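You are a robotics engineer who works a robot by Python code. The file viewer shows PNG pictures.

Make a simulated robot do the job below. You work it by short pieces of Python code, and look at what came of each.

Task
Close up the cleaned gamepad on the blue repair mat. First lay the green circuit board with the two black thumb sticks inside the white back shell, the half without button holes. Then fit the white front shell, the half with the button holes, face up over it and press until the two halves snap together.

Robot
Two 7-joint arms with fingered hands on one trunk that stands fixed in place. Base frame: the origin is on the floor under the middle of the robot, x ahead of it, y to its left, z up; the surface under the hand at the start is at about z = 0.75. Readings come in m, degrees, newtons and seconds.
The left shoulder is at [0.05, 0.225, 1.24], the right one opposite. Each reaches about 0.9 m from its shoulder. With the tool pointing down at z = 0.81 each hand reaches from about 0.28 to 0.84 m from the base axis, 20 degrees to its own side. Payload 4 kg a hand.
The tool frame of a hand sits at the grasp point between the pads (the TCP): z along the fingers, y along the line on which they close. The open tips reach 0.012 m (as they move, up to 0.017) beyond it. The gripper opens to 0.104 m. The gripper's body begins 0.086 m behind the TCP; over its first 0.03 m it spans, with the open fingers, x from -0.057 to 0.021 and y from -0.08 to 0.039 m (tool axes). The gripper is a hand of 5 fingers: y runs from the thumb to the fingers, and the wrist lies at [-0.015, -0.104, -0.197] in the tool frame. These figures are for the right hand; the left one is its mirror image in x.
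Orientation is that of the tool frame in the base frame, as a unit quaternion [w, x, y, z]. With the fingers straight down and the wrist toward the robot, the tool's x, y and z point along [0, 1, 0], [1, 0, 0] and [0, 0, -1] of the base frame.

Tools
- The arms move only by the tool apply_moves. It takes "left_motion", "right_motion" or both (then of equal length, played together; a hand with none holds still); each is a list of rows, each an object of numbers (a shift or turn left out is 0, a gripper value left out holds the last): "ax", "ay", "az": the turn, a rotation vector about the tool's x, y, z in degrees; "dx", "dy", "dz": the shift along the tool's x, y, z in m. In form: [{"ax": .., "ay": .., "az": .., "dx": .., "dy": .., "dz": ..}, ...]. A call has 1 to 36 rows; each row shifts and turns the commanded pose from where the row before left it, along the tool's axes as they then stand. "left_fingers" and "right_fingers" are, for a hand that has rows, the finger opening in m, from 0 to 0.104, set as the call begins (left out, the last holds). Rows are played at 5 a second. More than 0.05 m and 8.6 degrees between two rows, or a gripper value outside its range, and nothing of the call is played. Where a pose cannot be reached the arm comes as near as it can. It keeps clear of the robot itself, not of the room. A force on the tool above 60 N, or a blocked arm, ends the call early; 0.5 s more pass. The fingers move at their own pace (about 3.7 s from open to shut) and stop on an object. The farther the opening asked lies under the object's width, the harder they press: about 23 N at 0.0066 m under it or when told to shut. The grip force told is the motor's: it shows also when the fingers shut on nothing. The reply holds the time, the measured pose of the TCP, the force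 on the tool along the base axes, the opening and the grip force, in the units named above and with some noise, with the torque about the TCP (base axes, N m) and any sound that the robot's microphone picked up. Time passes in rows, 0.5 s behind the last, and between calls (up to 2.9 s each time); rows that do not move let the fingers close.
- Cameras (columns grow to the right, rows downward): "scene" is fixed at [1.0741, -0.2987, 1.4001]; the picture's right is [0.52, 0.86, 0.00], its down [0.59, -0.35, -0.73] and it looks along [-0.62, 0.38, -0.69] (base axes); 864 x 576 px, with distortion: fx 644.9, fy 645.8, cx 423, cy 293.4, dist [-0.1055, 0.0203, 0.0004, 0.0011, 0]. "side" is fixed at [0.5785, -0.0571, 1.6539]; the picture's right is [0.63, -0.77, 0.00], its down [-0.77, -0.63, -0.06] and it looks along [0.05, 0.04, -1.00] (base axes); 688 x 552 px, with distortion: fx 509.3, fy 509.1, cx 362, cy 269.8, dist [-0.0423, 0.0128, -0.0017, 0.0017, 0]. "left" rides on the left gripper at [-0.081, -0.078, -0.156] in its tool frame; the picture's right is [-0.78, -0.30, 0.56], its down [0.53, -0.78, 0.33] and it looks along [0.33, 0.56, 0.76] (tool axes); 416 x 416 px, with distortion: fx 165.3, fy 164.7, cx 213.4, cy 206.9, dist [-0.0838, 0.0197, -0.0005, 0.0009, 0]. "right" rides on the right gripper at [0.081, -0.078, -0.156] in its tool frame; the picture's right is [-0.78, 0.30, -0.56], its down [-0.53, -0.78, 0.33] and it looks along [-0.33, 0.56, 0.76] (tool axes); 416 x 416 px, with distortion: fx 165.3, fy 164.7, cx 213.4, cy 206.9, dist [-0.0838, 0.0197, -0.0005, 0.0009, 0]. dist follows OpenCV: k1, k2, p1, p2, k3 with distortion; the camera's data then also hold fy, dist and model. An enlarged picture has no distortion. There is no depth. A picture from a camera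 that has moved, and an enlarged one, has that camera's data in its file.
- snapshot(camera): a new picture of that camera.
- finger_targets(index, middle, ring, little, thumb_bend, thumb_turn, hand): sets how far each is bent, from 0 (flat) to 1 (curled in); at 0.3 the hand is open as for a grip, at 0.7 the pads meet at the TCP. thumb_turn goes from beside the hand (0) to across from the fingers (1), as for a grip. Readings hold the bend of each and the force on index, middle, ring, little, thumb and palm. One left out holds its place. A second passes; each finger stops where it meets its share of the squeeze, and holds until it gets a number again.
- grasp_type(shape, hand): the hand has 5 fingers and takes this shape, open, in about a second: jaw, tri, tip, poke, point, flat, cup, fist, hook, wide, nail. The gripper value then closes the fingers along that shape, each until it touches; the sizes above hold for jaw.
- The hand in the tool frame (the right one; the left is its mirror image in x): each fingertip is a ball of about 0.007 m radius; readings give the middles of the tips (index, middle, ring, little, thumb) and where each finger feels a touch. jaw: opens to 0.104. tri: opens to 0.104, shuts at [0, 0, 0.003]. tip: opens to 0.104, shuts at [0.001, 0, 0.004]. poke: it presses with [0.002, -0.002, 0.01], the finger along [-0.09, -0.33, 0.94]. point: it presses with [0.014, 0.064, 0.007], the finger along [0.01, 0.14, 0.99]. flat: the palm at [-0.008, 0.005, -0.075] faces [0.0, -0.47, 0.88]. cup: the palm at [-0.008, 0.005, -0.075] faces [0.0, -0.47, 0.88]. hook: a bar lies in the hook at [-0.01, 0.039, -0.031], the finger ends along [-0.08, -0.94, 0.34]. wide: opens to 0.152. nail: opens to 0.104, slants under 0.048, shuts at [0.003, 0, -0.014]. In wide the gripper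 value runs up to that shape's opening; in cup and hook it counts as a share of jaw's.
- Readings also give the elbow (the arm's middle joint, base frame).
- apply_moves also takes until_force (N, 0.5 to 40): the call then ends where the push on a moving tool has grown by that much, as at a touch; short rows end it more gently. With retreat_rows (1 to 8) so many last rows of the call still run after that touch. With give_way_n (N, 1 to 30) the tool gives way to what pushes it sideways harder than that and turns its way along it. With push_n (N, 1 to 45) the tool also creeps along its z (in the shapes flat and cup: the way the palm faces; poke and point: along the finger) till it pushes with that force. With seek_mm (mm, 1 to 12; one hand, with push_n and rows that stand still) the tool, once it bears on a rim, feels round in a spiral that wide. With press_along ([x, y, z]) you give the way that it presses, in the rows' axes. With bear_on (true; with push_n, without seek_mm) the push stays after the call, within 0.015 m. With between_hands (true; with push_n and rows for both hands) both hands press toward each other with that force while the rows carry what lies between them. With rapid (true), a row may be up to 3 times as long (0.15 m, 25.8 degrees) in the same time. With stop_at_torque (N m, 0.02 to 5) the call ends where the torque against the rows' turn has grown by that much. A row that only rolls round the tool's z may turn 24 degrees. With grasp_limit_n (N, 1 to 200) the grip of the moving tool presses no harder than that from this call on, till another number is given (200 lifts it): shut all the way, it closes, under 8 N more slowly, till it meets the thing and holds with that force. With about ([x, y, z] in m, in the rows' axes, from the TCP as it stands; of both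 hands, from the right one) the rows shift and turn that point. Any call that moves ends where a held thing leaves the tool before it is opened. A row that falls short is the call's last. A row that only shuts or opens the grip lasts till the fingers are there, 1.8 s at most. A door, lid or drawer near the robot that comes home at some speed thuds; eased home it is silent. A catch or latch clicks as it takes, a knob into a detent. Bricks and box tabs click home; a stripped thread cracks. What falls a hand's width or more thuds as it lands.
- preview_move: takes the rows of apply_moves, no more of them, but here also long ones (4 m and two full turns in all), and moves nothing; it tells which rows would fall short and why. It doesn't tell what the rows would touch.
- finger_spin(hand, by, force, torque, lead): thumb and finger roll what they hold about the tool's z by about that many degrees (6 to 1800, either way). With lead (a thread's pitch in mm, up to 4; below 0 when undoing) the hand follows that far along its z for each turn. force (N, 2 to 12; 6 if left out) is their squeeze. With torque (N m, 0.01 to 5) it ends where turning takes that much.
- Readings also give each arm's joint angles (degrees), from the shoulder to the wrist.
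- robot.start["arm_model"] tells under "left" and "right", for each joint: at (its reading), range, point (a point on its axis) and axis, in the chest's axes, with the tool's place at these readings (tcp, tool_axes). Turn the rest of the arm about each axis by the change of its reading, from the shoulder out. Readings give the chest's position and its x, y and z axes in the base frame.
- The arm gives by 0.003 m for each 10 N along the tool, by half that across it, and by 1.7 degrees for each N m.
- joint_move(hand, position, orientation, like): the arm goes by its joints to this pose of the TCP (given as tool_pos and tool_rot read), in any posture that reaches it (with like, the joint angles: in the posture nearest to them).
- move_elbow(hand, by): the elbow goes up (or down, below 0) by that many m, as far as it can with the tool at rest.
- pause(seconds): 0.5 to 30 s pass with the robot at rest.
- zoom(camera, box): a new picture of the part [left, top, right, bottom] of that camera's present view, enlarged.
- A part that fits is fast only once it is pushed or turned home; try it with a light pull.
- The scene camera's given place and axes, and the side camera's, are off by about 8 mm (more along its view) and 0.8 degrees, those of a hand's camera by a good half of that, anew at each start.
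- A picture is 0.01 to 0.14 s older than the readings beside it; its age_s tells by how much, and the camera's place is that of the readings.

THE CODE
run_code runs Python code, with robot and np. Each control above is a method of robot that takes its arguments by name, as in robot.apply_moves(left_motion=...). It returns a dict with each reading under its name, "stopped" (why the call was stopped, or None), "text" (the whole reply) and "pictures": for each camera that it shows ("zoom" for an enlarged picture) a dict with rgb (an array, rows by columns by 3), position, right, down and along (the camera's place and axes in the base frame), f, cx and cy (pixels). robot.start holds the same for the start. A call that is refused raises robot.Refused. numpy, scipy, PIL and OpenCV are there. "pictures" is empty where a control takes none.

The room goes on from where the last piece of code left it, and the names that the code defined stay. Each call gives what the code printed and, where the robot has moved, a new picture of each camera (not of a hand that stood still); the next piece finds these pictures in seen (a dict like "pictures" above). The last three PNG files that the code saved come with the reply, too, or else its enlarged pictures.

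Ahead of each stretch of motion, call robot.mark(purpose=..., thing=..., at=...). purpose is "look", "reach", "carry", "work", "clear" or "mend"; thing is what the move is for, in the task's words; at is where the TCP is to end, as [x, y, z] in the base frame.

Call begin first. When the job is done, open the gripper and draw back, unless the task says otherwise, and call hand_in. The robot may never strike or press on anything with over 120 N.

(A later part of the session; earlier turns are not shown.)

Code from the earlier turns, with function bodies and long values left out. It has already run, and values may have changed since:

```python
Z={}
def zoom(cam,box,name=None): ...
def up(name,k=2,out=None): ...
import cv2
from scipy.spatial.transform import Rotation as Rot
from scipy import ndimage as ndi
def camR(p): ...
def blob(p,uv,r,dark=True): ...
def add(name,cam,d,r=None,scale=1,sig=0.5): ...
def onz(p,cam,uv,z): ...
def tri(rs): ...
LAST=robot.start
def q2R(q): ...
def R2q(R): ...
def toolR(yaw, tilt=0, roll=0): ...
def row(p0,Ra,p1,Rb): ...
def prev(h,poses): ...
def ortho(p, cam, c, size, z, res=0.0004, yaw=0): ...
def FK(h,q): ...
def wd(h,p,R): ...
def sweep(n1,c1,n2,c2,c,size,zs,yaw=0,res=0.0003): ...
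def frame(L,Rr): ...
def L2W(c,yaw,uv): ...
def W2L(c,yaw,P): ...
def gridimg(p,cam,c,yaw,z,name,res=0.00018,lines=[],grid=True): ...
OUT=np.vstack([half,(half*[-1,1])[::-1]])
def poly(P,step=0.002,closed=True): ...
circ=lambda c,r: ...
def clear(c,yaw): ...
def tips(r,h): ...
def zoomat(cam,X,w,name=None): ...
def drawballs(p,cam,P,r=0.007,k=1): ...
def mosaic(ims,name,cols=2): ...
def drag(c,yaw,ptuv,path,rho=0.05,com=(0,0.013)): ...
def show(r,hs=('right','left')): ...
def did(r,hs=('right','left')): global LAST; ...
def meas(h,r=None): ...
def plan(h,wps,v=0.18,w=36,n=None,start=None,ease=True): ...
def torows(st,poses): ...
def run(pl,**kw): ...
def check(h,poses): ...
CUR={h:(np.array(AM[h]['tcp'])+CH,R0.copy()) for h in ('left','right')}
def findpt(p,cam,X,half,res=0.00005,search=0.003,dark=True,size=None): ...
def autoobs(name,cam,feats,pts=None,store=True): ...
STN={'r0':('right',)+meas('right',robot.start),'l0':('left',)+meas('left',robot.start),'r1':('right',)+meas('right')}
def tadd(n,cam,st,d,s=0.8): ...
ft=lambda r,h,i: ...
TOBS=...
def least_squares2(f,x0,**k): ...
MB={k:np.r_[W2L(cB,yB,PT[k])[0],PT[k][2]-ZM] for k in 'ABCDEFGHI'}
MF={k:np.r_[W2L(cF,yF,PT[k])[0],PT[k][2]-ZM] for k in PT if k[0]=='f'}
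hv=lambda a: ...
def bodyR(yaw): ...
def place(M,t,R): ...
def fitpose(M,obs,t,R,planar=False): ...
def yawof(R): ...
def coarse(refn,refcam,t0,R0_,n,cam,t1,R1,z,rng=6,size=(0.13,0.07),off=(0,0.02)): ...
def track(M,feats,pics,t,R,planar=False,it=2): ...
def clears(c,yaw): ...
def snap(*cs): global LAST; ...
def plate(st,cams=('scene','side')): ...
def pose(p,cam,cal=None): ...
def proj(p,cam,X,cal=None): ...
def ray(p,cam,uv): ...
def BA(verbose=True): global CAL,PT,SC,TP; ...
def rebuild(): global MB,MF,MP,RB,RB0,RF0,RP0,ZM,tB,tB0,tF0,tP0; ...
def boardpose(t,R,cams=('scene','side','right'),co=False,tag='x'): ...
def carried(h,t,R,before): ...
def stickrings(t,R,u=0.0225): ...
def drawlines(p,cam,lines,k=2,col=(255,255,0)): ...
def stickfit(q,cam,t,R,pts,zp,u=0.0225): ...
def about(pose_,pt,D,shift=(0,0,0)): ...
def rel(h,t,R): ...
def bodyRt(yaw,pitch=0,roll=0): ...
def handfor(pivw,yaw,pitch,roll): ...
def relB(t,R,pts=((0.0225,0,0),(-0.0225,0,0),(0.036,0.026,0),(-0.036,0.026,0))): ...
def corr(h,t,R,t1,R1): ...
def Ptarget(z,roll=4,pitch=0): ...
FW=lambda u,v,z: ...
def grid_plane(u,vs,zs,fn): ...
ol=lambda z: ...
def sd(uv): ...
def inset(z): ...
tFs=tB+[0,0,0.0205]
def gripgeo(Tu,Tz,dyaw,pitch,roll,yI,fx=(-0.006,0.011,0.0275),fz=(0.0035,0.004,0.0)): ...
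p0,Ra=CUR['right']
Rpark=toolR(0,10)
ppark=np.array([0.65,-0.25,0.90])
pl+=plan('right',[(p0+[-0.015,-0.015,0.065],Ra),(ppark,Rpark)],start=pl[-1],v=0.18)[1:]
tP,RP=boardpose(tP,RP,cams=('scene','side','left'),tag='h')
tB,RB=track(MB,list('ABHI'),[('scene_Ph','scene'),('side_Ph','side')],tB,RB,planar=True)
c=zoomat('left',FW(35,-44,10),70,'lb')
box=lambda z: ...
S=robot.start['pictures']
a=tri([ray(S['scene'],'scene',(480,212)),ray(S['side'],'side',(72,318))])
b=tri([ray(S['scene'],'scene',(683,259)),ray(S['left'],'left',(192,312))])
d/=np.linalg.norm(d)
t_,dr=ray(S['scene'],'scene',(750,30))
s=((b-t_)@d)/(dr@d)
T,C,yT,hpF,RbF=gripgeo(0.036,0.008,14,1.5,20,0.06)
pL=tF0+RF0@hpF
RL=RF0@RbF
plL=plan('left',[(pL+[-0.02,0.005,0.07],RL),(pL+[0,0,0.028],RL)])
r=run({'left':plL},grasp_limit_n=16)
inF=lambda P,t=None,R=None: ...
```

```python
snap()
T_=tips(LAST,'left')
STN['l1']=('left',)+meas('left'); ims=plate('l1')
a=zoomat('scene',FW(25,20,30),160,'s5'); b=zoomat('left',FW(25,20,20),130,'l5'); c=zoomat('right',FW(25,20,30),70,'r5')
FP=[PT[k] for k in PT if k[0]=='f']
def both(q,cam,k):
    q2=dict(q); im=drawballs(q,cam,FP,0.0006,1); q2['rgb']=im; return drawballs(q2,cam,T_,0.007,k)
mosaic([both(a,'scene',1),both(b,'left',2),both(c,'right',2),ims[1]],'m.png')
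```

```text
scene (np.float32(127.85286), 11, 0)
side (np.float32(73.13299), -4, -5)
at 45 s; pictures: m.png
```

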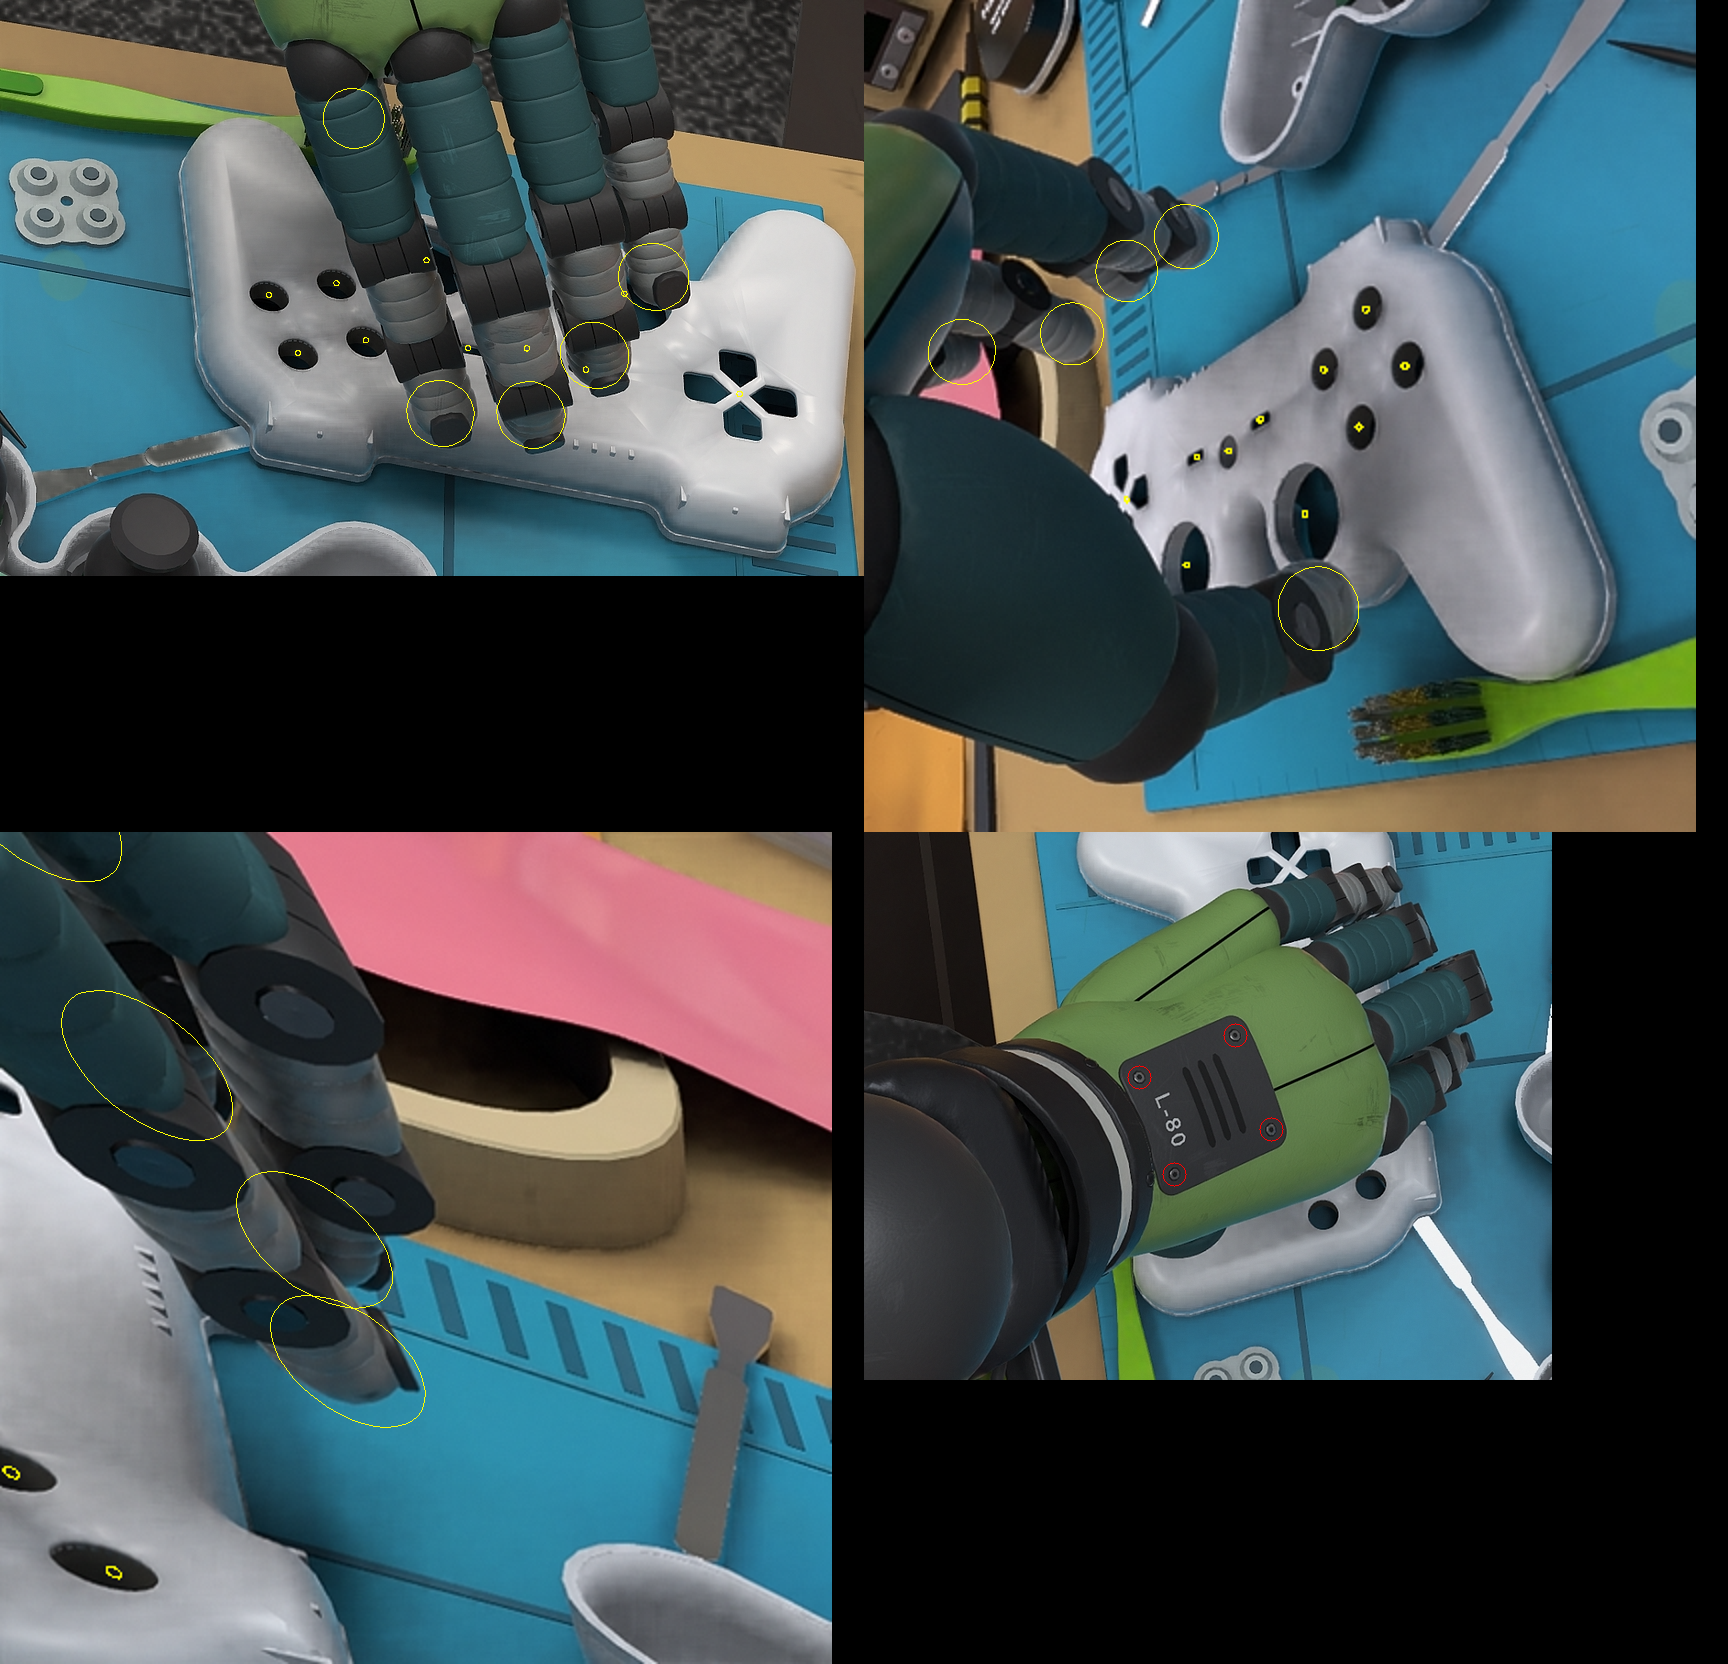

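```python
def gripgeo(Tu,Tz,dyaw,pitch,roll,yI,tx=-0.005,fx=(-0.0064,0.0114),fz=(0.0025,0.0036)):
    Rb=toolR(90+dyaw,pitch,roll)
    vs=np.arange(-0.05,0.02,0.0002); d=sd(np.c_[np.full(len(vs),Tu),vs])-(0.006-inset(Tz)); T=np.array([Tu,vs[np.argmax(d<0)],Tz])
    C=[]
    for x,z in zip(fx,fz):
        ys=np.arange(0.11,0.03,-0.0002); P=T+np.c_[np.full(len(ys),x-tx),ys,np.full(len(ys),z-0.0032)]@Rb.T
        d=sd(P[:,:2])-np.array([0.006-inset(q) for q in P[:,2]]); i=np.argmax(d<0); C.append((ys[i],P[i]))
    yT=yI-max(C[0][0],C[1][0]); hp_=T-Rb@np.array([tx,yT,0.0032])
    return T,C,yT,hp_,Rb
for dyaw in (8,10,13):
  for pitch in (0,-1):
    for roll in (18,20,22,24):
        T,C,yT,hp_,Rb=gripgeo(0.036,0.008,dyaw,pitch,roll,0.0625)
        print(dyaw,pitch,roll,'T',(T*1e3).round(0),[(c[1]*1e3).round(1).tolist() for c in C],'yT %.3f'%yT,'pick %.4f place %.4f'%(wd('left',tF0+RF0@hp_,RF0@Rb),wd('left',tFs+RB@hp_,RB@Rb)))
# true hand place from plate screws
def handerr(st):
    h,p,R=STN[st]; o=[]
    for f in TP:
        rs=[ray(Z[n],c,uv) for n,c,s,ff,uv,_ in TOBS if s==st and isinstance(ff,str) and ff==f]
        if len(rs)==2: o.append(tri(rs)-(p+R@(TP[f]*([-1,1,1] if h=='left' else 1))))
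    return np.array(o)*1e3
print(handerr('l1'))
def findcirc(p,cam,t,R,m,rad,search=0.003,res=0.0001):
    n=int((rad+search+0.001)/res); ax=np.arange(-n,n+1)*res; U,V=np.meshgrid(ax,ax)
    X=t+(np.c_[U.ravel(),V.ravel(),0*U.ravel()]+m)@R.T; mp=proj(p,cam,X).reshape(2*n+1,2*n+1,2).astype(np.float32)
    H,W=p['rgb'].shape[:2]; c=mp[n,n]
    if not(5<c[0]<W-5 and 5<c[1]<H-5): return None
    g=cv2.remap(p['rgb'][...,0].astype(np.float32),mp[...,0],mp[...,1],cv2.INTER_CUBIC,borderMode=cv2.BORDER_REPLICATE); g=ndi.gaussian_filter(g,1.5)
    k=int(rad/res)+7; rr=np.hypot(*np.mgrid[-k:k+1,-k:k+1])-rad/res; K=(rr*np.exp(-rr**2/(2*2.0**2))).astype(np.float32); K-=K.sum()/np.abs(K).sum()*np.abs(K)
    sc=cv2.filter2D(g,-1,K); sc[np.hypot(U,V)>search]=-1e9; iy,ix=np.unravel_index(sc.argmax(),sc.shape)
    a=np.linspace(0,2*np.pi,48,endpoint=False); f=lambda r_: ndi.map_coordinates(g,[iy+r_/res*np.sin(a),ix+r_/res*np.cos(a)],order=1)
    con=(f(rad+0.0005)-f(rad-0.0005))/(f(rad+0.0005)+5)
    if (con>0.15).mean()<0.8: return None
    return mp[iy,ix].astype(float)
FR=dict(fB1=0.0044,fB2=0.0044,fB3=0.0044,fB4=0.0044,fPS=0.0039,fLs=0.0109,fRs=0.0109)
for n,c in (('side_front','side'),('scene_front','scene'),('left_front2','left'),('s5','scene'),('l5','left')):
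    print(n,{f:(None if (u:=findcirc(Z[n],c,tF0,RF0,MF[f],FR[f])) is None else (u-proj(Z[n],c,tF0+RF0@MF[f])[0]).round(1).tolist()) for f in FR})
```

```text
8 0 18 T [ 36. -19.   8.] [[27.3, 53.7, 8.2], [10.2, 51.3, 12.7]] yT -0.011 pick 0.6645 place 0.6815
8 0 20 T [ 36. -19.   8.] [[27.4, 53.7, 8.2], [10.4, 51.1, 13.2]] yT -0.011 pick 0.6623 place 0.6782
8 0 22 T [ 36. -19.   8.] [[27.4, 53.7, 8.1], [10.7, 50.8, 13.8]] yT -0.011 pick 0.6602 place 0.6750
8 0 24 T [ 36. -19.   8.] [[27.4, 53.7, 8.1], [10.9, 50.6, 14.3]] yT -0.011 pick 0.6584 place 0.6720
8 -1 18 T [ 36. -19.   8.] [[27.3, 54.3, 6.9], [10.2, 52.0, 11.4]] yT -0.011 pick 0.6671 place 0.6838
8 -1 20 T [ 36. -19.   8.] [[27.3, 54.3, 6.9], [10.4, 51.6, 12.0]] yT -0.011 pick 0.6648 place 0.6805
8 -1 22 T [ 36. -19.   8.] [[27.3, 54.3, 6.8], [10.6, 51.4, 12.5]] yT -0.011 pick 0.6628 place 0.6773
8 -1 24 T [ 36. -19.   8.] [[27.3, 54.3, 6.8], [10.9, 51.1, 13.0]] yT -0.011 pick 0.6609 place 0.6743
10 0 18 T [ 36. -19.   8.] [[24.9, 53.0, 8.2], [7.6, 51.3, 12.7]] yT -0.012 pick 0.6652 place 0.6815
10 0 20 T [ 36. -19.   8.] [[24.9, 53.0, 8.2], [7.8, 51.2, 13.2]] yT -0.011 pick 0.6630 place 0.6782
10 0 22 T [ 36. -19.   8.] [[24.9, 53.0, 8.1], [8.1, 50.8, 13.8]] yT -0.011 pick 0.6609 place 0.6749
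10 0 24 T [ 36. -19.   8.] [[24.9, 53.0, 8.1], [8.4, 50.5, 14.3]] yT -0.011 pick 0.6589 place 0.6719
10 -1 18 T [ 36. -19.   8.] [[24.8, 53.2, 7.0], [7.6, 51.8, 11.4]] yT -0.012 pick 0.6677 place 0.6837
10 -1 20 T [ 36. -19.   8.] [[24.9, 53.2, 6.9], [7.8, 51.6, 11.9]] yT -0.012 pick 0.6655 place 0.6804
10 -1 22 T [ 36. -19.   8.] [[24.9, 53.2, 6.9], [8.0, 51.5, 12.5]] yT -0.012 pick 0.6635 place 0.6773
10 -1 24 T [ 36. -19.   8.] [[24.9, 53.2, 6.8], [8.3, 51.1, 13.0]] yT -0.011 pick 0.6615 place 0.6742
13 0 18 T [ 36. -19.   8.] [[21.0, 52.9, 8.2], [3.6, 51.3, 12.7]] yT -0.013 pick 0.6666 place 0.6818
13 0 20 T [ 36. -19.   8.] [[21.0, 52.9, 8.2], [3.8, 51.2, 13.2]] yT -0.013 pick 0.6647 place 0.6789
13 0 22 T [ 36. -19.   8.] [[21.0, 52.9, 8.1], [4.1, 50.8, 13.8]] yT -0.013 pick 0.6629 place 0.6759
13 0 24 T [ 36. -19.   8.] [[21.0, 52.9, 8.1], [4.4, 50.5, 14.3]] yT -0.012 pick 0.6613 place 0.6732
13 -1 18 T [ 36. -19.   8.] [[20.9, 53.2, 6.9], [3.5, 52.0, 11.4]] yT -0.014 pick 0.6693 place 0.6844
13 -1 20 T [ 36. -19.   8.] [[20.9, 53.3, 6.9], [3.7, 51.6, 11.9]] yT -0.013 pick 0.6673 place 0.6813
13 -1 22 T [ 36. -19.   8.] [[20.9, 53.3, 6.8], [4.0, 51.5, 12.4]] yT -0.013 pick 0.6656 place 0.6785
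13 -1 24 T [ 36. -19.   8.] [[20.9, 53.3, 6.8], [4.3, 51.2, 13.0]] yT -0.013 pick 0.6640 place 0.6757
[[ 0.7079  1.9568 -0.4685]
 [ 0.6704  1.9959 -0.4725]
 [ 0.5609  1.7957 -0.4936]
 [ 0.527   1.8917 -0.5614]]
side_front {'fB1': [0.0, 0.3], 'fB2': [0.1, 0.9], 'fB3': [0.1, 0.6], 'fB4': [0.1, 0.6], 'fPS': [-0.2, 0.6], 'fLs': [-0.3, -0.3], 'fRs': [-0.6, 0.1]}
scene_front {'fB1': [-0.0, 0.4], 'fB2': [-0.5, -0.1], 'fB3': [-0.0, 0.4], 'fB4': [-0.0, 0.4], 'fPS': [-0.0, -0.4], 'fLs': None, 'fRs': None}
left_front2 {'fB1': [0.0, -0.2], 'fB2': [0.3, -0.3], 'fB3': [0.2, -0.2], 'fB4': [0.0, -0.2], 'fPS': [0.1, -0.3], 'fLs': [-0.3, -0.6], 'fRs': [-0.2, -0.7]}
s5 {'fB1': [-0.0, 0.4], 'fB2': [-0.4, -0.1], 'fB3': [-0.0, 0.4], 'fB4': [-0.0, 0.3], 'fPS': None, 'fLs': None, 'fRs': None}
l5 {'fB1': [0.1, -0.5], 'fB2': [0.1, -0.3], 'fB3': [0.4, -1.0], 'fB4': [0.6, -0.9], 'fPS': [-0.7, 0.1], 'fLs': None, 'fRs': None}
at 45 s; pictures: none, as the robot has not moved
```

```python
r=did(robot.finger_targets(index=0.24,thumb_bend=0.635,thumb_turn=1.0,hand='left'),('left',))
tx=r['left_fingertips'][4][0]
for dyaw in (10,12,14):
  for pitch in (1,0,-1):
    for roll in (18,20,22):
        T,C,yT,hp_,Rb=gripgeo(0.036,0.008,dyaw,pitch,roll,0.062,tx=tx-0.0005)
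        print(dyaw,pitch,roll,'T',(T*1e3).round(0),[(c[1]*1e3).round(1).tolist() for c in C],'yT %.3f'%yT,'pick %.4f place %.4f'%(wd('left',tF0+RF0@hp_,RF0@Rb),wd('left',tFs+RB@hp_,RB@Rb)))
```

```text
t 45.7 stopped None
left pos [0.764  0.1338 0.7955] err mm [ 0.4 -0.6  0.8] rot err [-0.27 -0.21  0.24] wd 0.6509
  F [0.3, -0.1, -0.2] T [0.03, -0.04, -0.01] w 0.066 gf 0.0 ff [0.0, 0.0, 0.0, 0.1, 0.0, 0.1] bend [0.26, 0.25, 0.3, 0.3, 0.63, 1.0] q [57.6, 10.2, -63.3, 40.9, 31.0, -39.8, 4.9]
  tips [[-0.0068, 0.0644, 0.0017], [0.0115, 0.0681, 0.0031], [0.0279, 0.0595, -0.0003], [0.0433, 0.0571, -0.0194], [-0.0004, -0.0171, 0.0032]]
  * left_mean force : [0.37, -0.03, -0.01]
  * right_mean force : [-0.14, 0.15, -0.14]
10 1 18 T [ 36. -19.   8.] [[28.4, 55.6, 8.3], [11.6, 51.4, 12.7]] yT -0.013 pick 0.6630 place 0.6787
10 1 20 T [ 36. -19.   8.] [[28.3, 55.6, 8.1], [11.8, 51.2, 13.1]] yT -0.013 pick 0.6611 place 0.6757
10 1 22 T [ 36. -19.   8.] [[28.3, 55.6, 7.9], [11.9, 51.0, 13.5]] yT -0.013 pick 0.6594 place 0.6729
10 0 18 T [ 36. -19.   8.] [[28.3, 56.0, 7.0], [11.5, 51.8, 11.4]] yT -0.013 pick 0.6654 place 0.6809
10 0 20 T [ 36. -19.   8.] [[28.3, 56.0, 6.8], [11.7, 51.6, 11.8]] yT -0.013 pick 0.6635 place 0.6779
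10 0 22 T [ 36. -19.   8.] [[28.2, 56.0, 6.6], [11.8, 51.5, 12.2]] yT -0.013 pick 0.6618 place 0.6751
10 -1 18 T [ 36. -19.   8.] [[28.2, 56.4, 5.6], [11.4, 52.3, 10.1]] yT -0.014 pick 0.6679 place 0.6832
10 -1 20 T [ 36. -19.   8.] [[28.2, 56.4, 5.5], [11.6, 52.3, 10.5]] yT -0.014 pick 0.6660 place 0.6802
10 -1 22 T [ 36. -19.   8.] [[28.2, 56.3, 5.3], [11.7, 52.1, 10.9]] yT -0.014 pick 0.6642 place 0.6773
12 1 18 T [ 36. -19.   8.] [[26.3, 53.0, 8.2], [9.0, 51.2, 12.7]] yT -0.012 pick 0.6628 place 0.6779
12 1 20 T [ 36. -19.   8.] [[26.2, 53.0, 8.0], [9.1, 51.1, 13.1]] yT -0.012 pick 0.6609 place 0.6749
12 1 22 T [ 36. -19.   8.] [[26.2, 52.9, 7.9], [9.3, 50.9, 13.5]] yT -0.012 pick 0.6593 place 0.6722
12 0 18 T [ 36. -19.   8.] [[26.2, 53.1, 7.0], [8.8, 51.9, 11.4]] yT -0.013 pick 0.6654 place 0.6803
12 0 20 T [ 36. -19.   8.] [[26.2, 53.1, 6.8], [9.0, 51.7, 11.8]] yT -0.013 pick 0.6636 place 0.6774
12 0 22 T [ 36. -19.   8.] [[26.1, 53.3, 6.6], [9.2, 51.6, 12.2]] yT -0.013 pick 0.6619 place 0.6746
12 -1 18 T [ 36. -19.   8.] [[26.2, 53.5, 5.7], [8.8, 52.3, 10.1]] yT -0.013 pick 0.6679 place 0.6827
12 -1 20 T [ 36. -19.   8.] [[26.1, 53.5, 5.5], [8.9, 52.2, 10.5]] yT -0.013 pick 0.6661 place 0.6797
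12 -1 22 T [ 36. -19.   8.] [[26.1, 53.5, 5.3], [9.1, 52.0, 10.9]] yT -0.013 pick 0.6644 place 0.6769
14 1 18 T [ 36. -19.   8.] [[23.7, 53.0, 8.2], [6.3, 51.2, 12.7]] yT -0.013 pick 0.6638 place 0.6783
14 1 20 T [ 36. -19.   8.] [[23.6, 53.0, 8.0], [6.5, 51.1, 13.1]] yT -0.013 pick 0.6622 place 0.6755
14 1 22 T [ 36. -19.   8.] [[23.6, 52.9, 7.9], [6.7, 50.9, 13.5]] yT -0.013 pick 0.6609 place 0.6730
14 0 18 T [ 36. -19.   8.] [[23.6, 53.1, 7.0], [6.1, 51.9, 11.4]] yT -0.014 pick 0.6665 place 0.6808
14 0 20 T [ 36. -19.   8.] [[23.6, 53.1, 6.8], [6.3, 51.7, 11.8]] yT -0.014 pick 0.6649 place 0.6780
14 0 22 T [ 36. -19.   8.] [[23.5, 53.3, 6.6], [6.5, 51.6, 12.2]] yT -0.014 pick 0.6635 place 0.6755
14 -1 18 T [ 36. -19.   8.] [[23.5, 53.5, 5.7], [6.0, 52.3, 10.1]] yT -0.014 pick 0.6691 place 0.6832
14 -1 20 T [ 36. -19.   8.] [[23.5, 53.5, 5.5], [6.2, 52.2, 10.5]] yT -0.014 pick 0.6675 place 0.6804
14 -1 22 T [ 36. -19.   8.] [[23.5, 53.5, 5.3], [6.4, 52.0, 10.9]] yT -0.014 pick 0.6661 place 0.6778
at 46 s; pictures: scene, left, side
```

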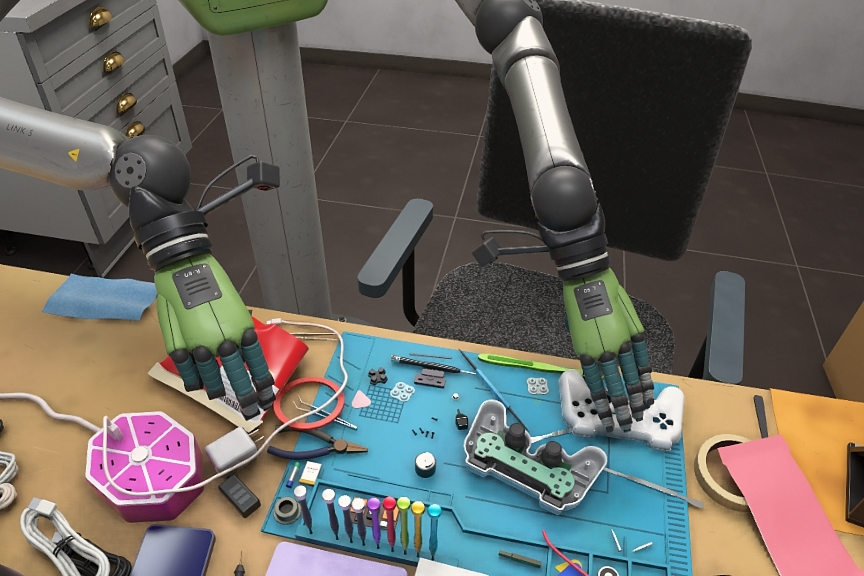

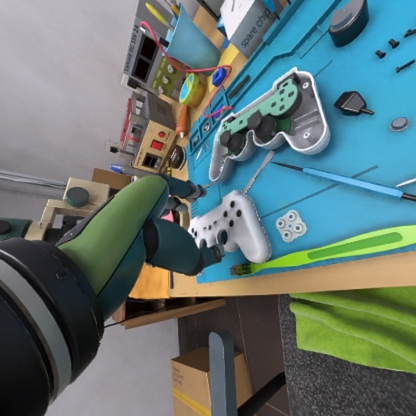

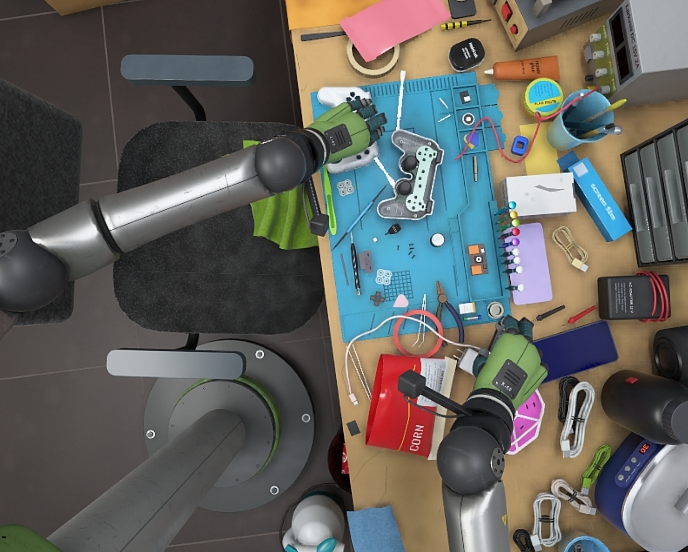

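```python
T,C,yT,hpF,RbF=gripgeo(0.036,0.008,14.5,0.7,20,0.061,tx=-0.0005)
pL=tF0+RF0@hpF+[-0.0002,-0.0003,0]; RL=RF0@RbF
robot.mark(purpose='reach',thing='white front shell',at=[float(x) for x in pL])
r=run({'left':plan('left',[(pL+[0,0,0.016],RL),(pL,RL)],v=0.03)},grasp_limit_n=14)
print(inF(tips(r,'left')))
snap('left'); T_=tips(LAST,'left')
a=zoomat('scene',FW(25,20,15),160,'s5'); b=zoomat('left',FW(25,15,10),130,'l5')
mosaic([both(a,'scene',1),both(b,'left',2)],'m.png')
```

```text
t 47.4 stopped None
left pos [0.7642 0.1355 0.7671] err mm [1.  0.7 0.2] rot err [-0.15  0.09 -0.38] wd 0.6648
  F [-0.7, -0.3, 0.6] T [0.02, 0.05, 0.05] w 0.0675 gf 0.9 ff [0.1, 0.0, 0.0, 0.0, 1.3, 0.0] bend [0.25, 0.25, 0.3, 0.3, 0.63, 1.0] q [57.3, 6.6, -63.1, 32.5, 32.3, -35.4, 1.7]
  tips [[-0.0071, 0.0649, -0.0004], [0.0115, 0.0681, 0.0031], [0.0279, 0.0595, -0.0003], [0.0433, 0.0571, -0.0194], [-0.0004, -0.0171, 0.0032]]
  * left_touch : [None, None, None, None, [-0.0032, -0.0188, 0.0124]]
  * left joints allow a turn about the tool's z of : [10.0, -50.0]
[[ 22.9  60.2  10.4]
 [  4.   58.7  13.4]
 [ -7.7  46.8  22.1]
 [-14.8  42.2  45.2]
 [ 35.6 -21.2   8.3]]
at 47 s; pictures: scene, left, side, m.png
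```

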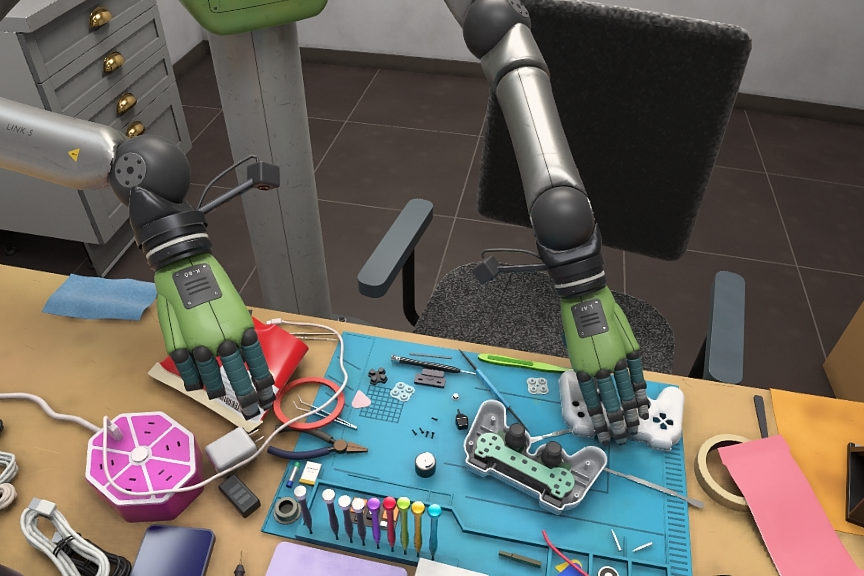

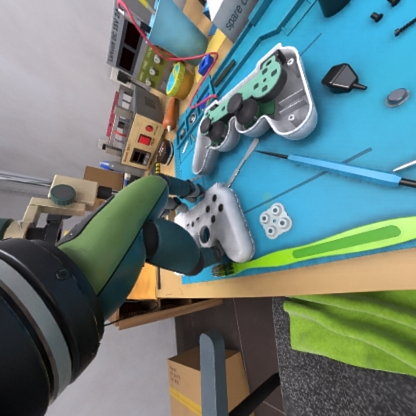

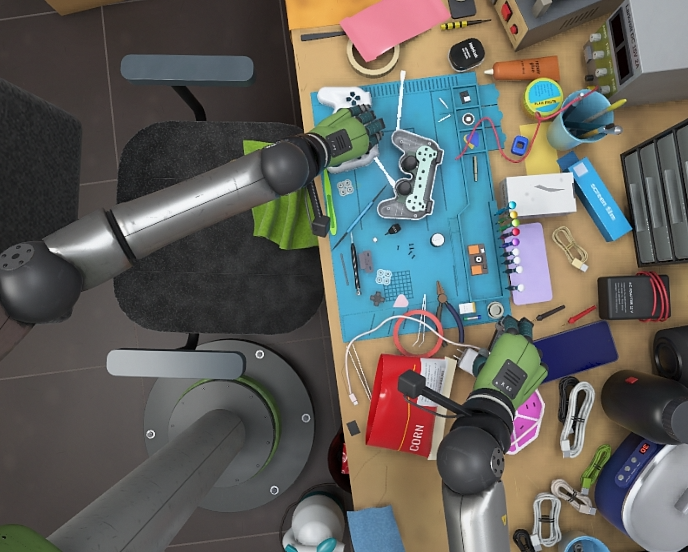

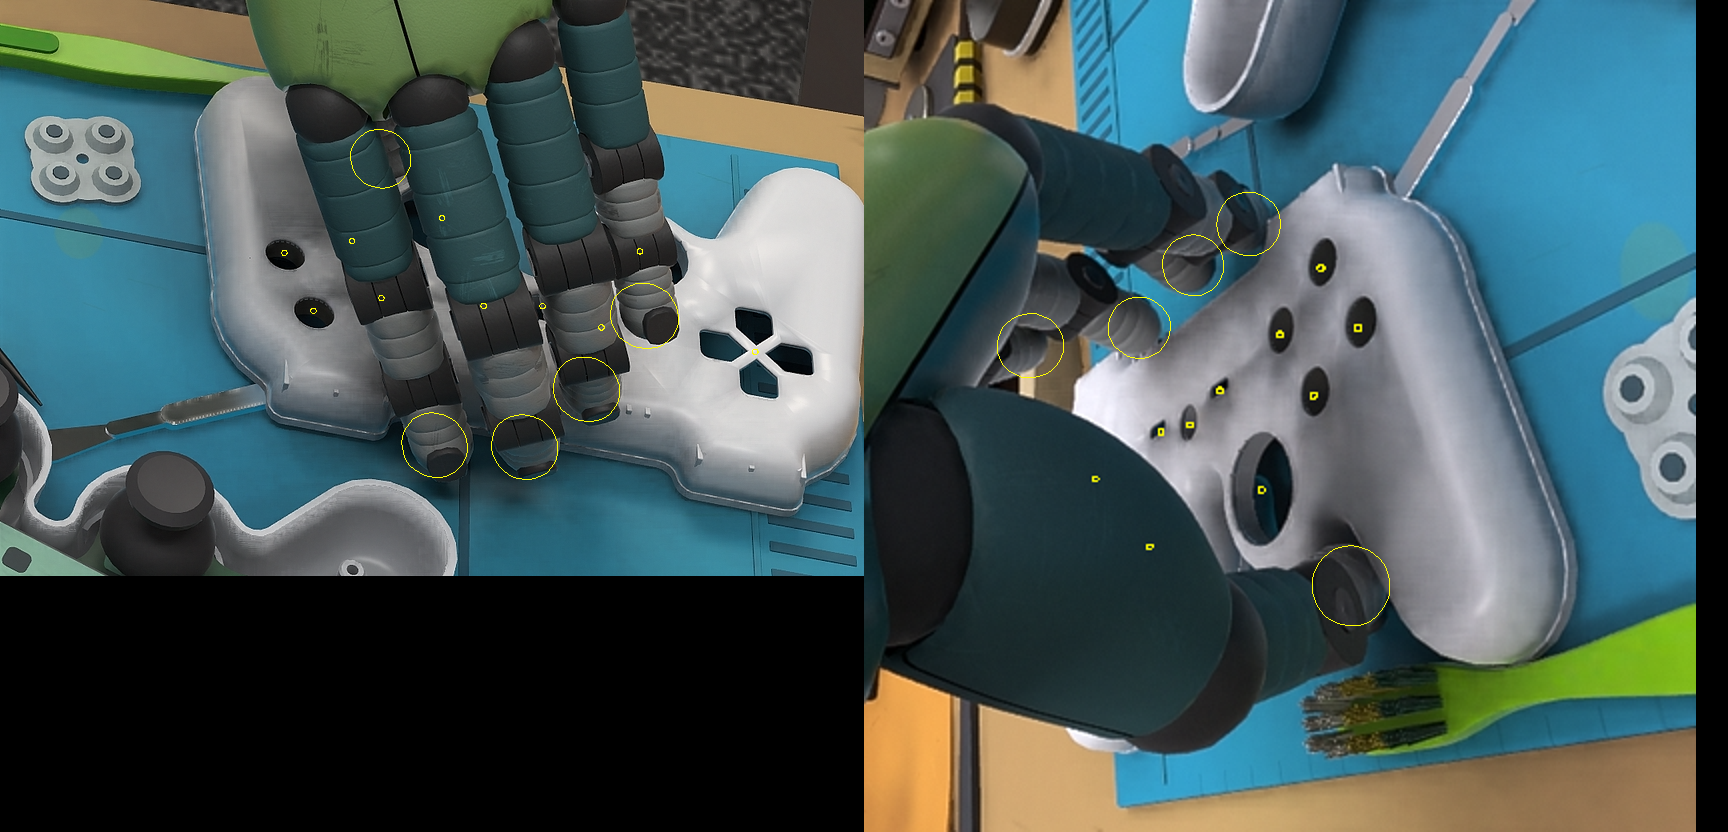

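```python
r=did(robot.finger_targets(index=0.52,middle=0.5,thumb_bend=0.88,hand='left'),('left',))
print(inF(tips(r,'left')))
def touches(r,h): 
    p,R=meas(h,r); return [p+R@np.array(x) for x in r.get(h+'_touch',[]) if x]
print('touch',inF(touches(r,'left')))
# d-pad template from start picture
def patch(p,cam,t,R,m,half,res=0.0001):
    n=int(half/res); ax=np.arange(-n,n+1)*res; U,V=np.meshgrid(ax,ax)
    X=t+(np.c_[U.ravel(),V.ravel(),0*U.ravel()]+m)@R.T; mp=proj(p,cam,X).reshape(2*n+1,2*n+1,2).astype(np.float32)
    return cv2.remap(p['rgb'],mp[...,0],mp[...,1],cv2.INTER_CUBIC,borderMode=cv2.BORDER_REPLICATE),mp
# level the front-shell model (it lay on the spudger)
A_=np.array([[1,v[0],v[1]] for k,v in MF.items() if k not in('fLs','fRs')]); z_=np.array([v[2] for k,v in MF.items() if k not in('fLs','fRs')]); co=np.linalg.lstsq(A_,z_,rcond=None)[0]; print('plane',co)
Rt=Rot.from_rotvec([co[2],-co[1],0]).as_matrix(); top=0.015
MF2={k:Rt.T@(v-[0,0,co[0]])+[0,0,top] for k,v in MF.items()}
RF1=RF0@Rt; tF1=tF0+RF0@np.array([0,0,co[0]])-RF1@np.array([0,0,top])
g=patch(Z['side_front'],'side',tF1,RF1,MF2['fX'],0.014)[0][...,0].astype(np.float32); msk=(g>0.5*(np.percentile(g,10)+np.percentile(g,90))).astype(np.float32)
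DT=ndi.gaussian_filter(msk,1.5)-ndi.gaussian_filter(msk,5)
def findx(p,cam,t,R):
    im,mp=patch(p,cam,t,R,MF2['fX'],0.018); g=im[...,0].astype(np.float32); g=ndi.gaussian_filter(g,1.5)-ndi.gaussian_filter(g,5)
    m=cv2.matchTemplate(g,DT,cv2.TM_CCOEFF_NORMED); _,v,_,l=cv2.minMaxLoc(m); k=DT.shape[0]//2
    return mp[l[1]+k,l[0]+k].astype(float) if v>0.5 else None
def frontpose(t,R,cams=('scene','side'),tag='x',it=3,search=0.004,take=True):
    if take:
        snap('left','right')
        for cam in cams: zoomat(cam,t+R@np.array([0,0.012,0.008]),dict(scene=170,side=125,right=100,left=150)[cam],cam+'_F'+tag)
    for i in range(it):
        obs=[]
        for cam in cams:
            n=cam+'_F'+tag
            for f in FR:
                u=findcirc(Z[n],cam,t,R,MF2[f],FR[f],search if i==0 else 0.002)
                if u is not None: obs.append((n,cam,f,u))
            u=findx(Z[n],cam,t,R)
            if u is not None: obs.append((n,cam,'fX',u))
        if len(obs)<4: print('few',[(o[1],o[2]) for o in obs]); break
        t,R=fitpose(MF2,obs,t,R)
    print([(o[1],o[2]) for o in obs])
    tt=np.linspace(0,6.3,30); L=[t+(MF2[f]+FR[f]*np.c_[np.cos(tt),np.sin(tt),0*tt])@R.T for f in FR]+[t+np.c_[OUT,0*OUT[:,0]]@R.T]
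    mosaic([drawlines(Z[c+'_F'+tag],c,L,1 if c in('scene','side') else 2,(255,0,0)) for c in cams],'m.png')
    return t,R
tF,RF=frontpose(tF1,RF1,cams=('scene','side','left')); print(tF1)
```

```text
t 48.5 stopped None
left pos [0.7635 0.1343 0.7681] err mm [ 0.3 -0.5  1.2] rot err [-0.13 -0.1   0.17] wd 0.6636
  F [0.5, -0.1, 1.7] T [-0.11, -0.07, 0.03] w 0.0579 gf 12.2 ff [7.3, 5.0, 0.1, 0.0, 11.7, 0.0] bend [0.31, 0.29, 0.3, 0.3, 0.63, 1.0] q [57.3, 6.7, -63.1, 32.7, 31.6, -35.6, 2.8]
  tips [[-0.0082, 0.0581, 0.0028], [0.0127, 0.0607, 0.0053], [0.0279, 0.0595, -0.0003], [0.0433, 0.0571, -0.0194], [0.0021, -0.014, 0.0025]]
  * left_mean force : [-0.26, 0.04, 0.92]
  * left_touch : [[-0.0094, 0.0498, -0.0029], [0.012, 0.0554, 0.008], None, None, [0.0021, -0.0085, 0.003]]
  * right_mean force : [0.02, -0.21, 0.12]
[[ 25.3  53.8   8. ]
 [  4.8  51.1  12.8]
 [ -6.8  46.7  23.3]
 [-13.9  42.   46.4]
 [ 34.3 -18.4  10.8]]
touch [[ 30.4  46.5  12.9]
 [  5.9  45.9  10. ]
 [ 32.7 -13.1  10.4]]
plane [0.0156 0.0132 0.0116]
fit n 10 rms 0.81 t [0.7897 0.1552 0.7577] yaw -42.41 pitch(front up) -1.21 roll(right down) -1.24
fit n 10 rms 0.79 t [0.7897 0.1552 0.7577] yaw -42.36 pitch(front up) -1.11 roll(right down) -1.31
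fit n 10 rms 0.78 t [0.7897 0.1552 0.7576] yaw -42.37 pitch(front up) -1.05 roll(right down) -1.30
[('scene', 'fB3'), ('scene', 'fB4'), ('scene', 'fX'), ('side', 'fX'), ('left', 'fB1'), ('left', 'fB2'), ('left', 'fB3'), ('left', 'fB4'), ('left', 'fPS'), ('left', 'fRs')]
[0.7892 0.1559 0.7561]
at 48 s; pictures: scene, left, side, m.png
```

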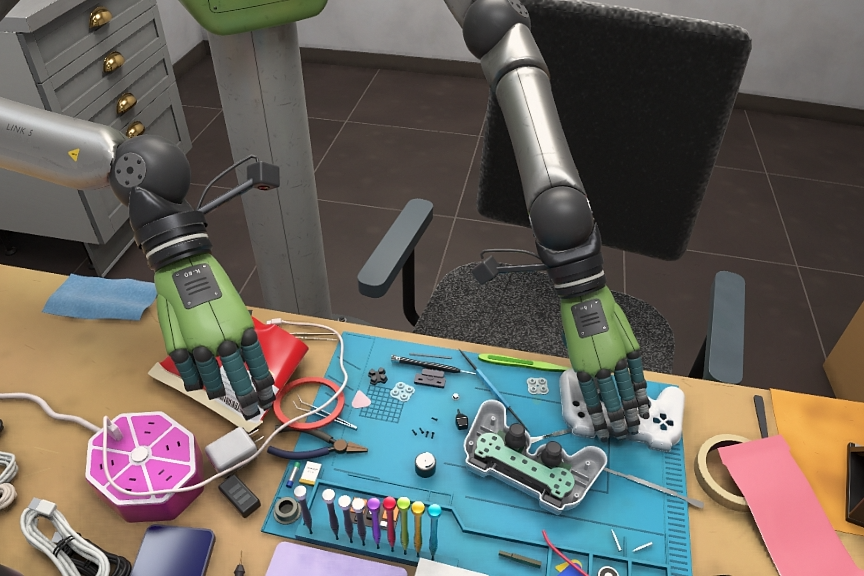

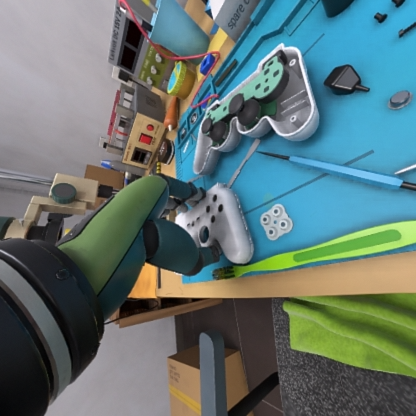

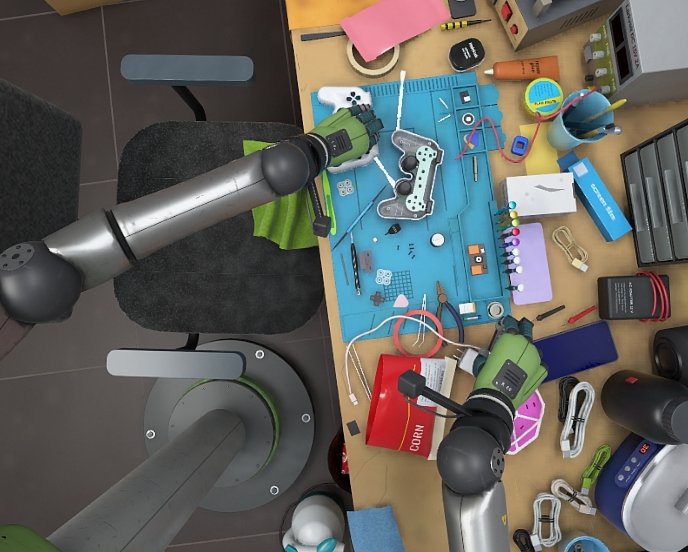

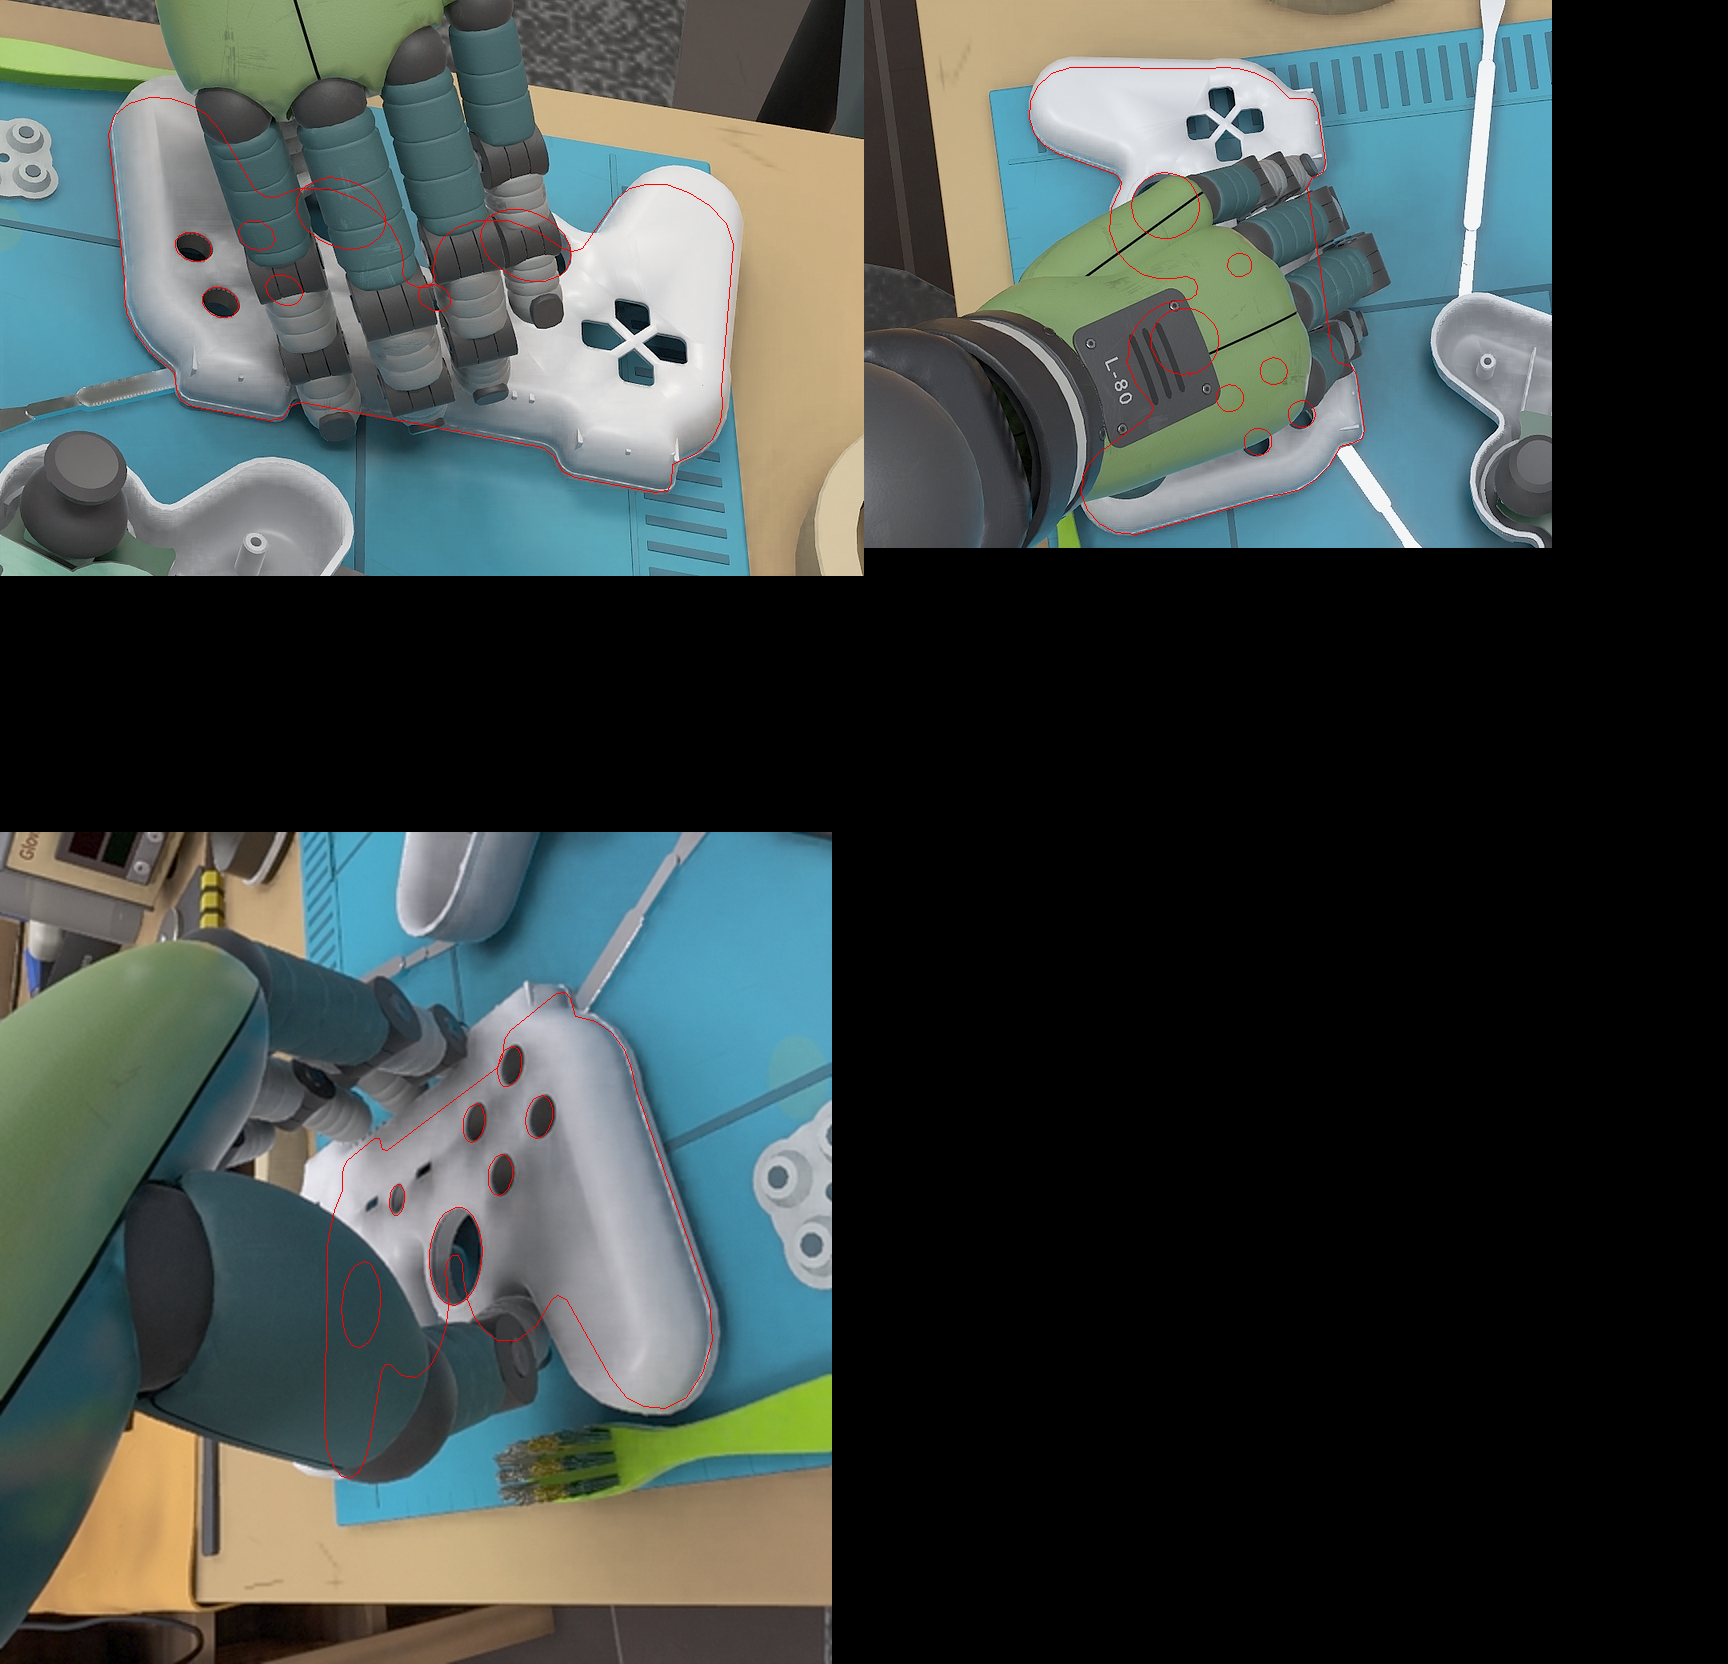

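```python
robot.mark(purpose='carry',thing='white front shell',at=[float(x) for x in tFs+RB@hpF])
b4=meas('left'); r=run({'left':plan('left',[(pL+[0,0,0.022],RL)],v=0.04)})
tF,RF=carried('left',tF,RF,b4)
tF,RF=frontpose(tF,RF,cams=('scene','side','left'))
print('touch',inF(touches(r,'left'),tF,RF))
```

```text
t 49.8 stopped None
left pos [0.7624 0.1342 0.7905] err mm [-0.8 -0.6  1.6] rot err [-0.08  0.08  0.05] wd 0.6538
  F [0.1, -0.9, -0.3] T [-0.03, -0.01, -0.01] w 0.0571 gf 11.5 ff [6.3, 5.3, 0.0, 0.0, 11.6, 0.0] bend [0.31, 0.29, 0.3, 0.3, 0.63, 1.0] q [57.6, 9.2, -62.7, 39.0, 31.0, -40.1, 4.1]
  tips [[-0.0074, 0.057, 0.0027], [0.0127, 0.0607, 0.0053], [0.0279, 0.0595, -0.0003], [0.0433, 0.0571, -0.0194], [0.0038, -0.014, 0.002]]
  * left_touch : [[-0.0098, 0.0507, -0.0022], [0.0117, 0.0564, 0.0075], None, None, [0.0027, -0.009, 0.0027]]
  * left joints allow a turn about the tool's z of : [20.0, -60.0]
fit n 9 rms 0.71 t [0.7903 0.1564 0.7797] yaw -43.92 pitch(front up) -1.93 roll(right down) -0.51
fit n 9 rms 0.75 t [0.7903 0.1564 0.7796] yaw -43.89 pitch(front up) -1.75 roll(right down) -0.53
fit n 9 rms 0.74 t [0.7903 0.1564 0.7796] yaw -43.90 pitch(front up) -1.70 roll(right down) -0.52
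[('scene', 'fB3'), ('scene', 'fB4'), ('scene', 'fX'), ('side', 'fX'), ('left', 'fB1'), ('left', 'fB2'), ('left', 'fB3'), ('left', 'fB4'), ('left', 'fPS')]
touch [[ 31.2  46.4  11.3]
 [  7.   45.6   9.8]
 [ 34.5 -14.6   8.4]]
at 50 s; pictures: scene, left, side, m.png
```

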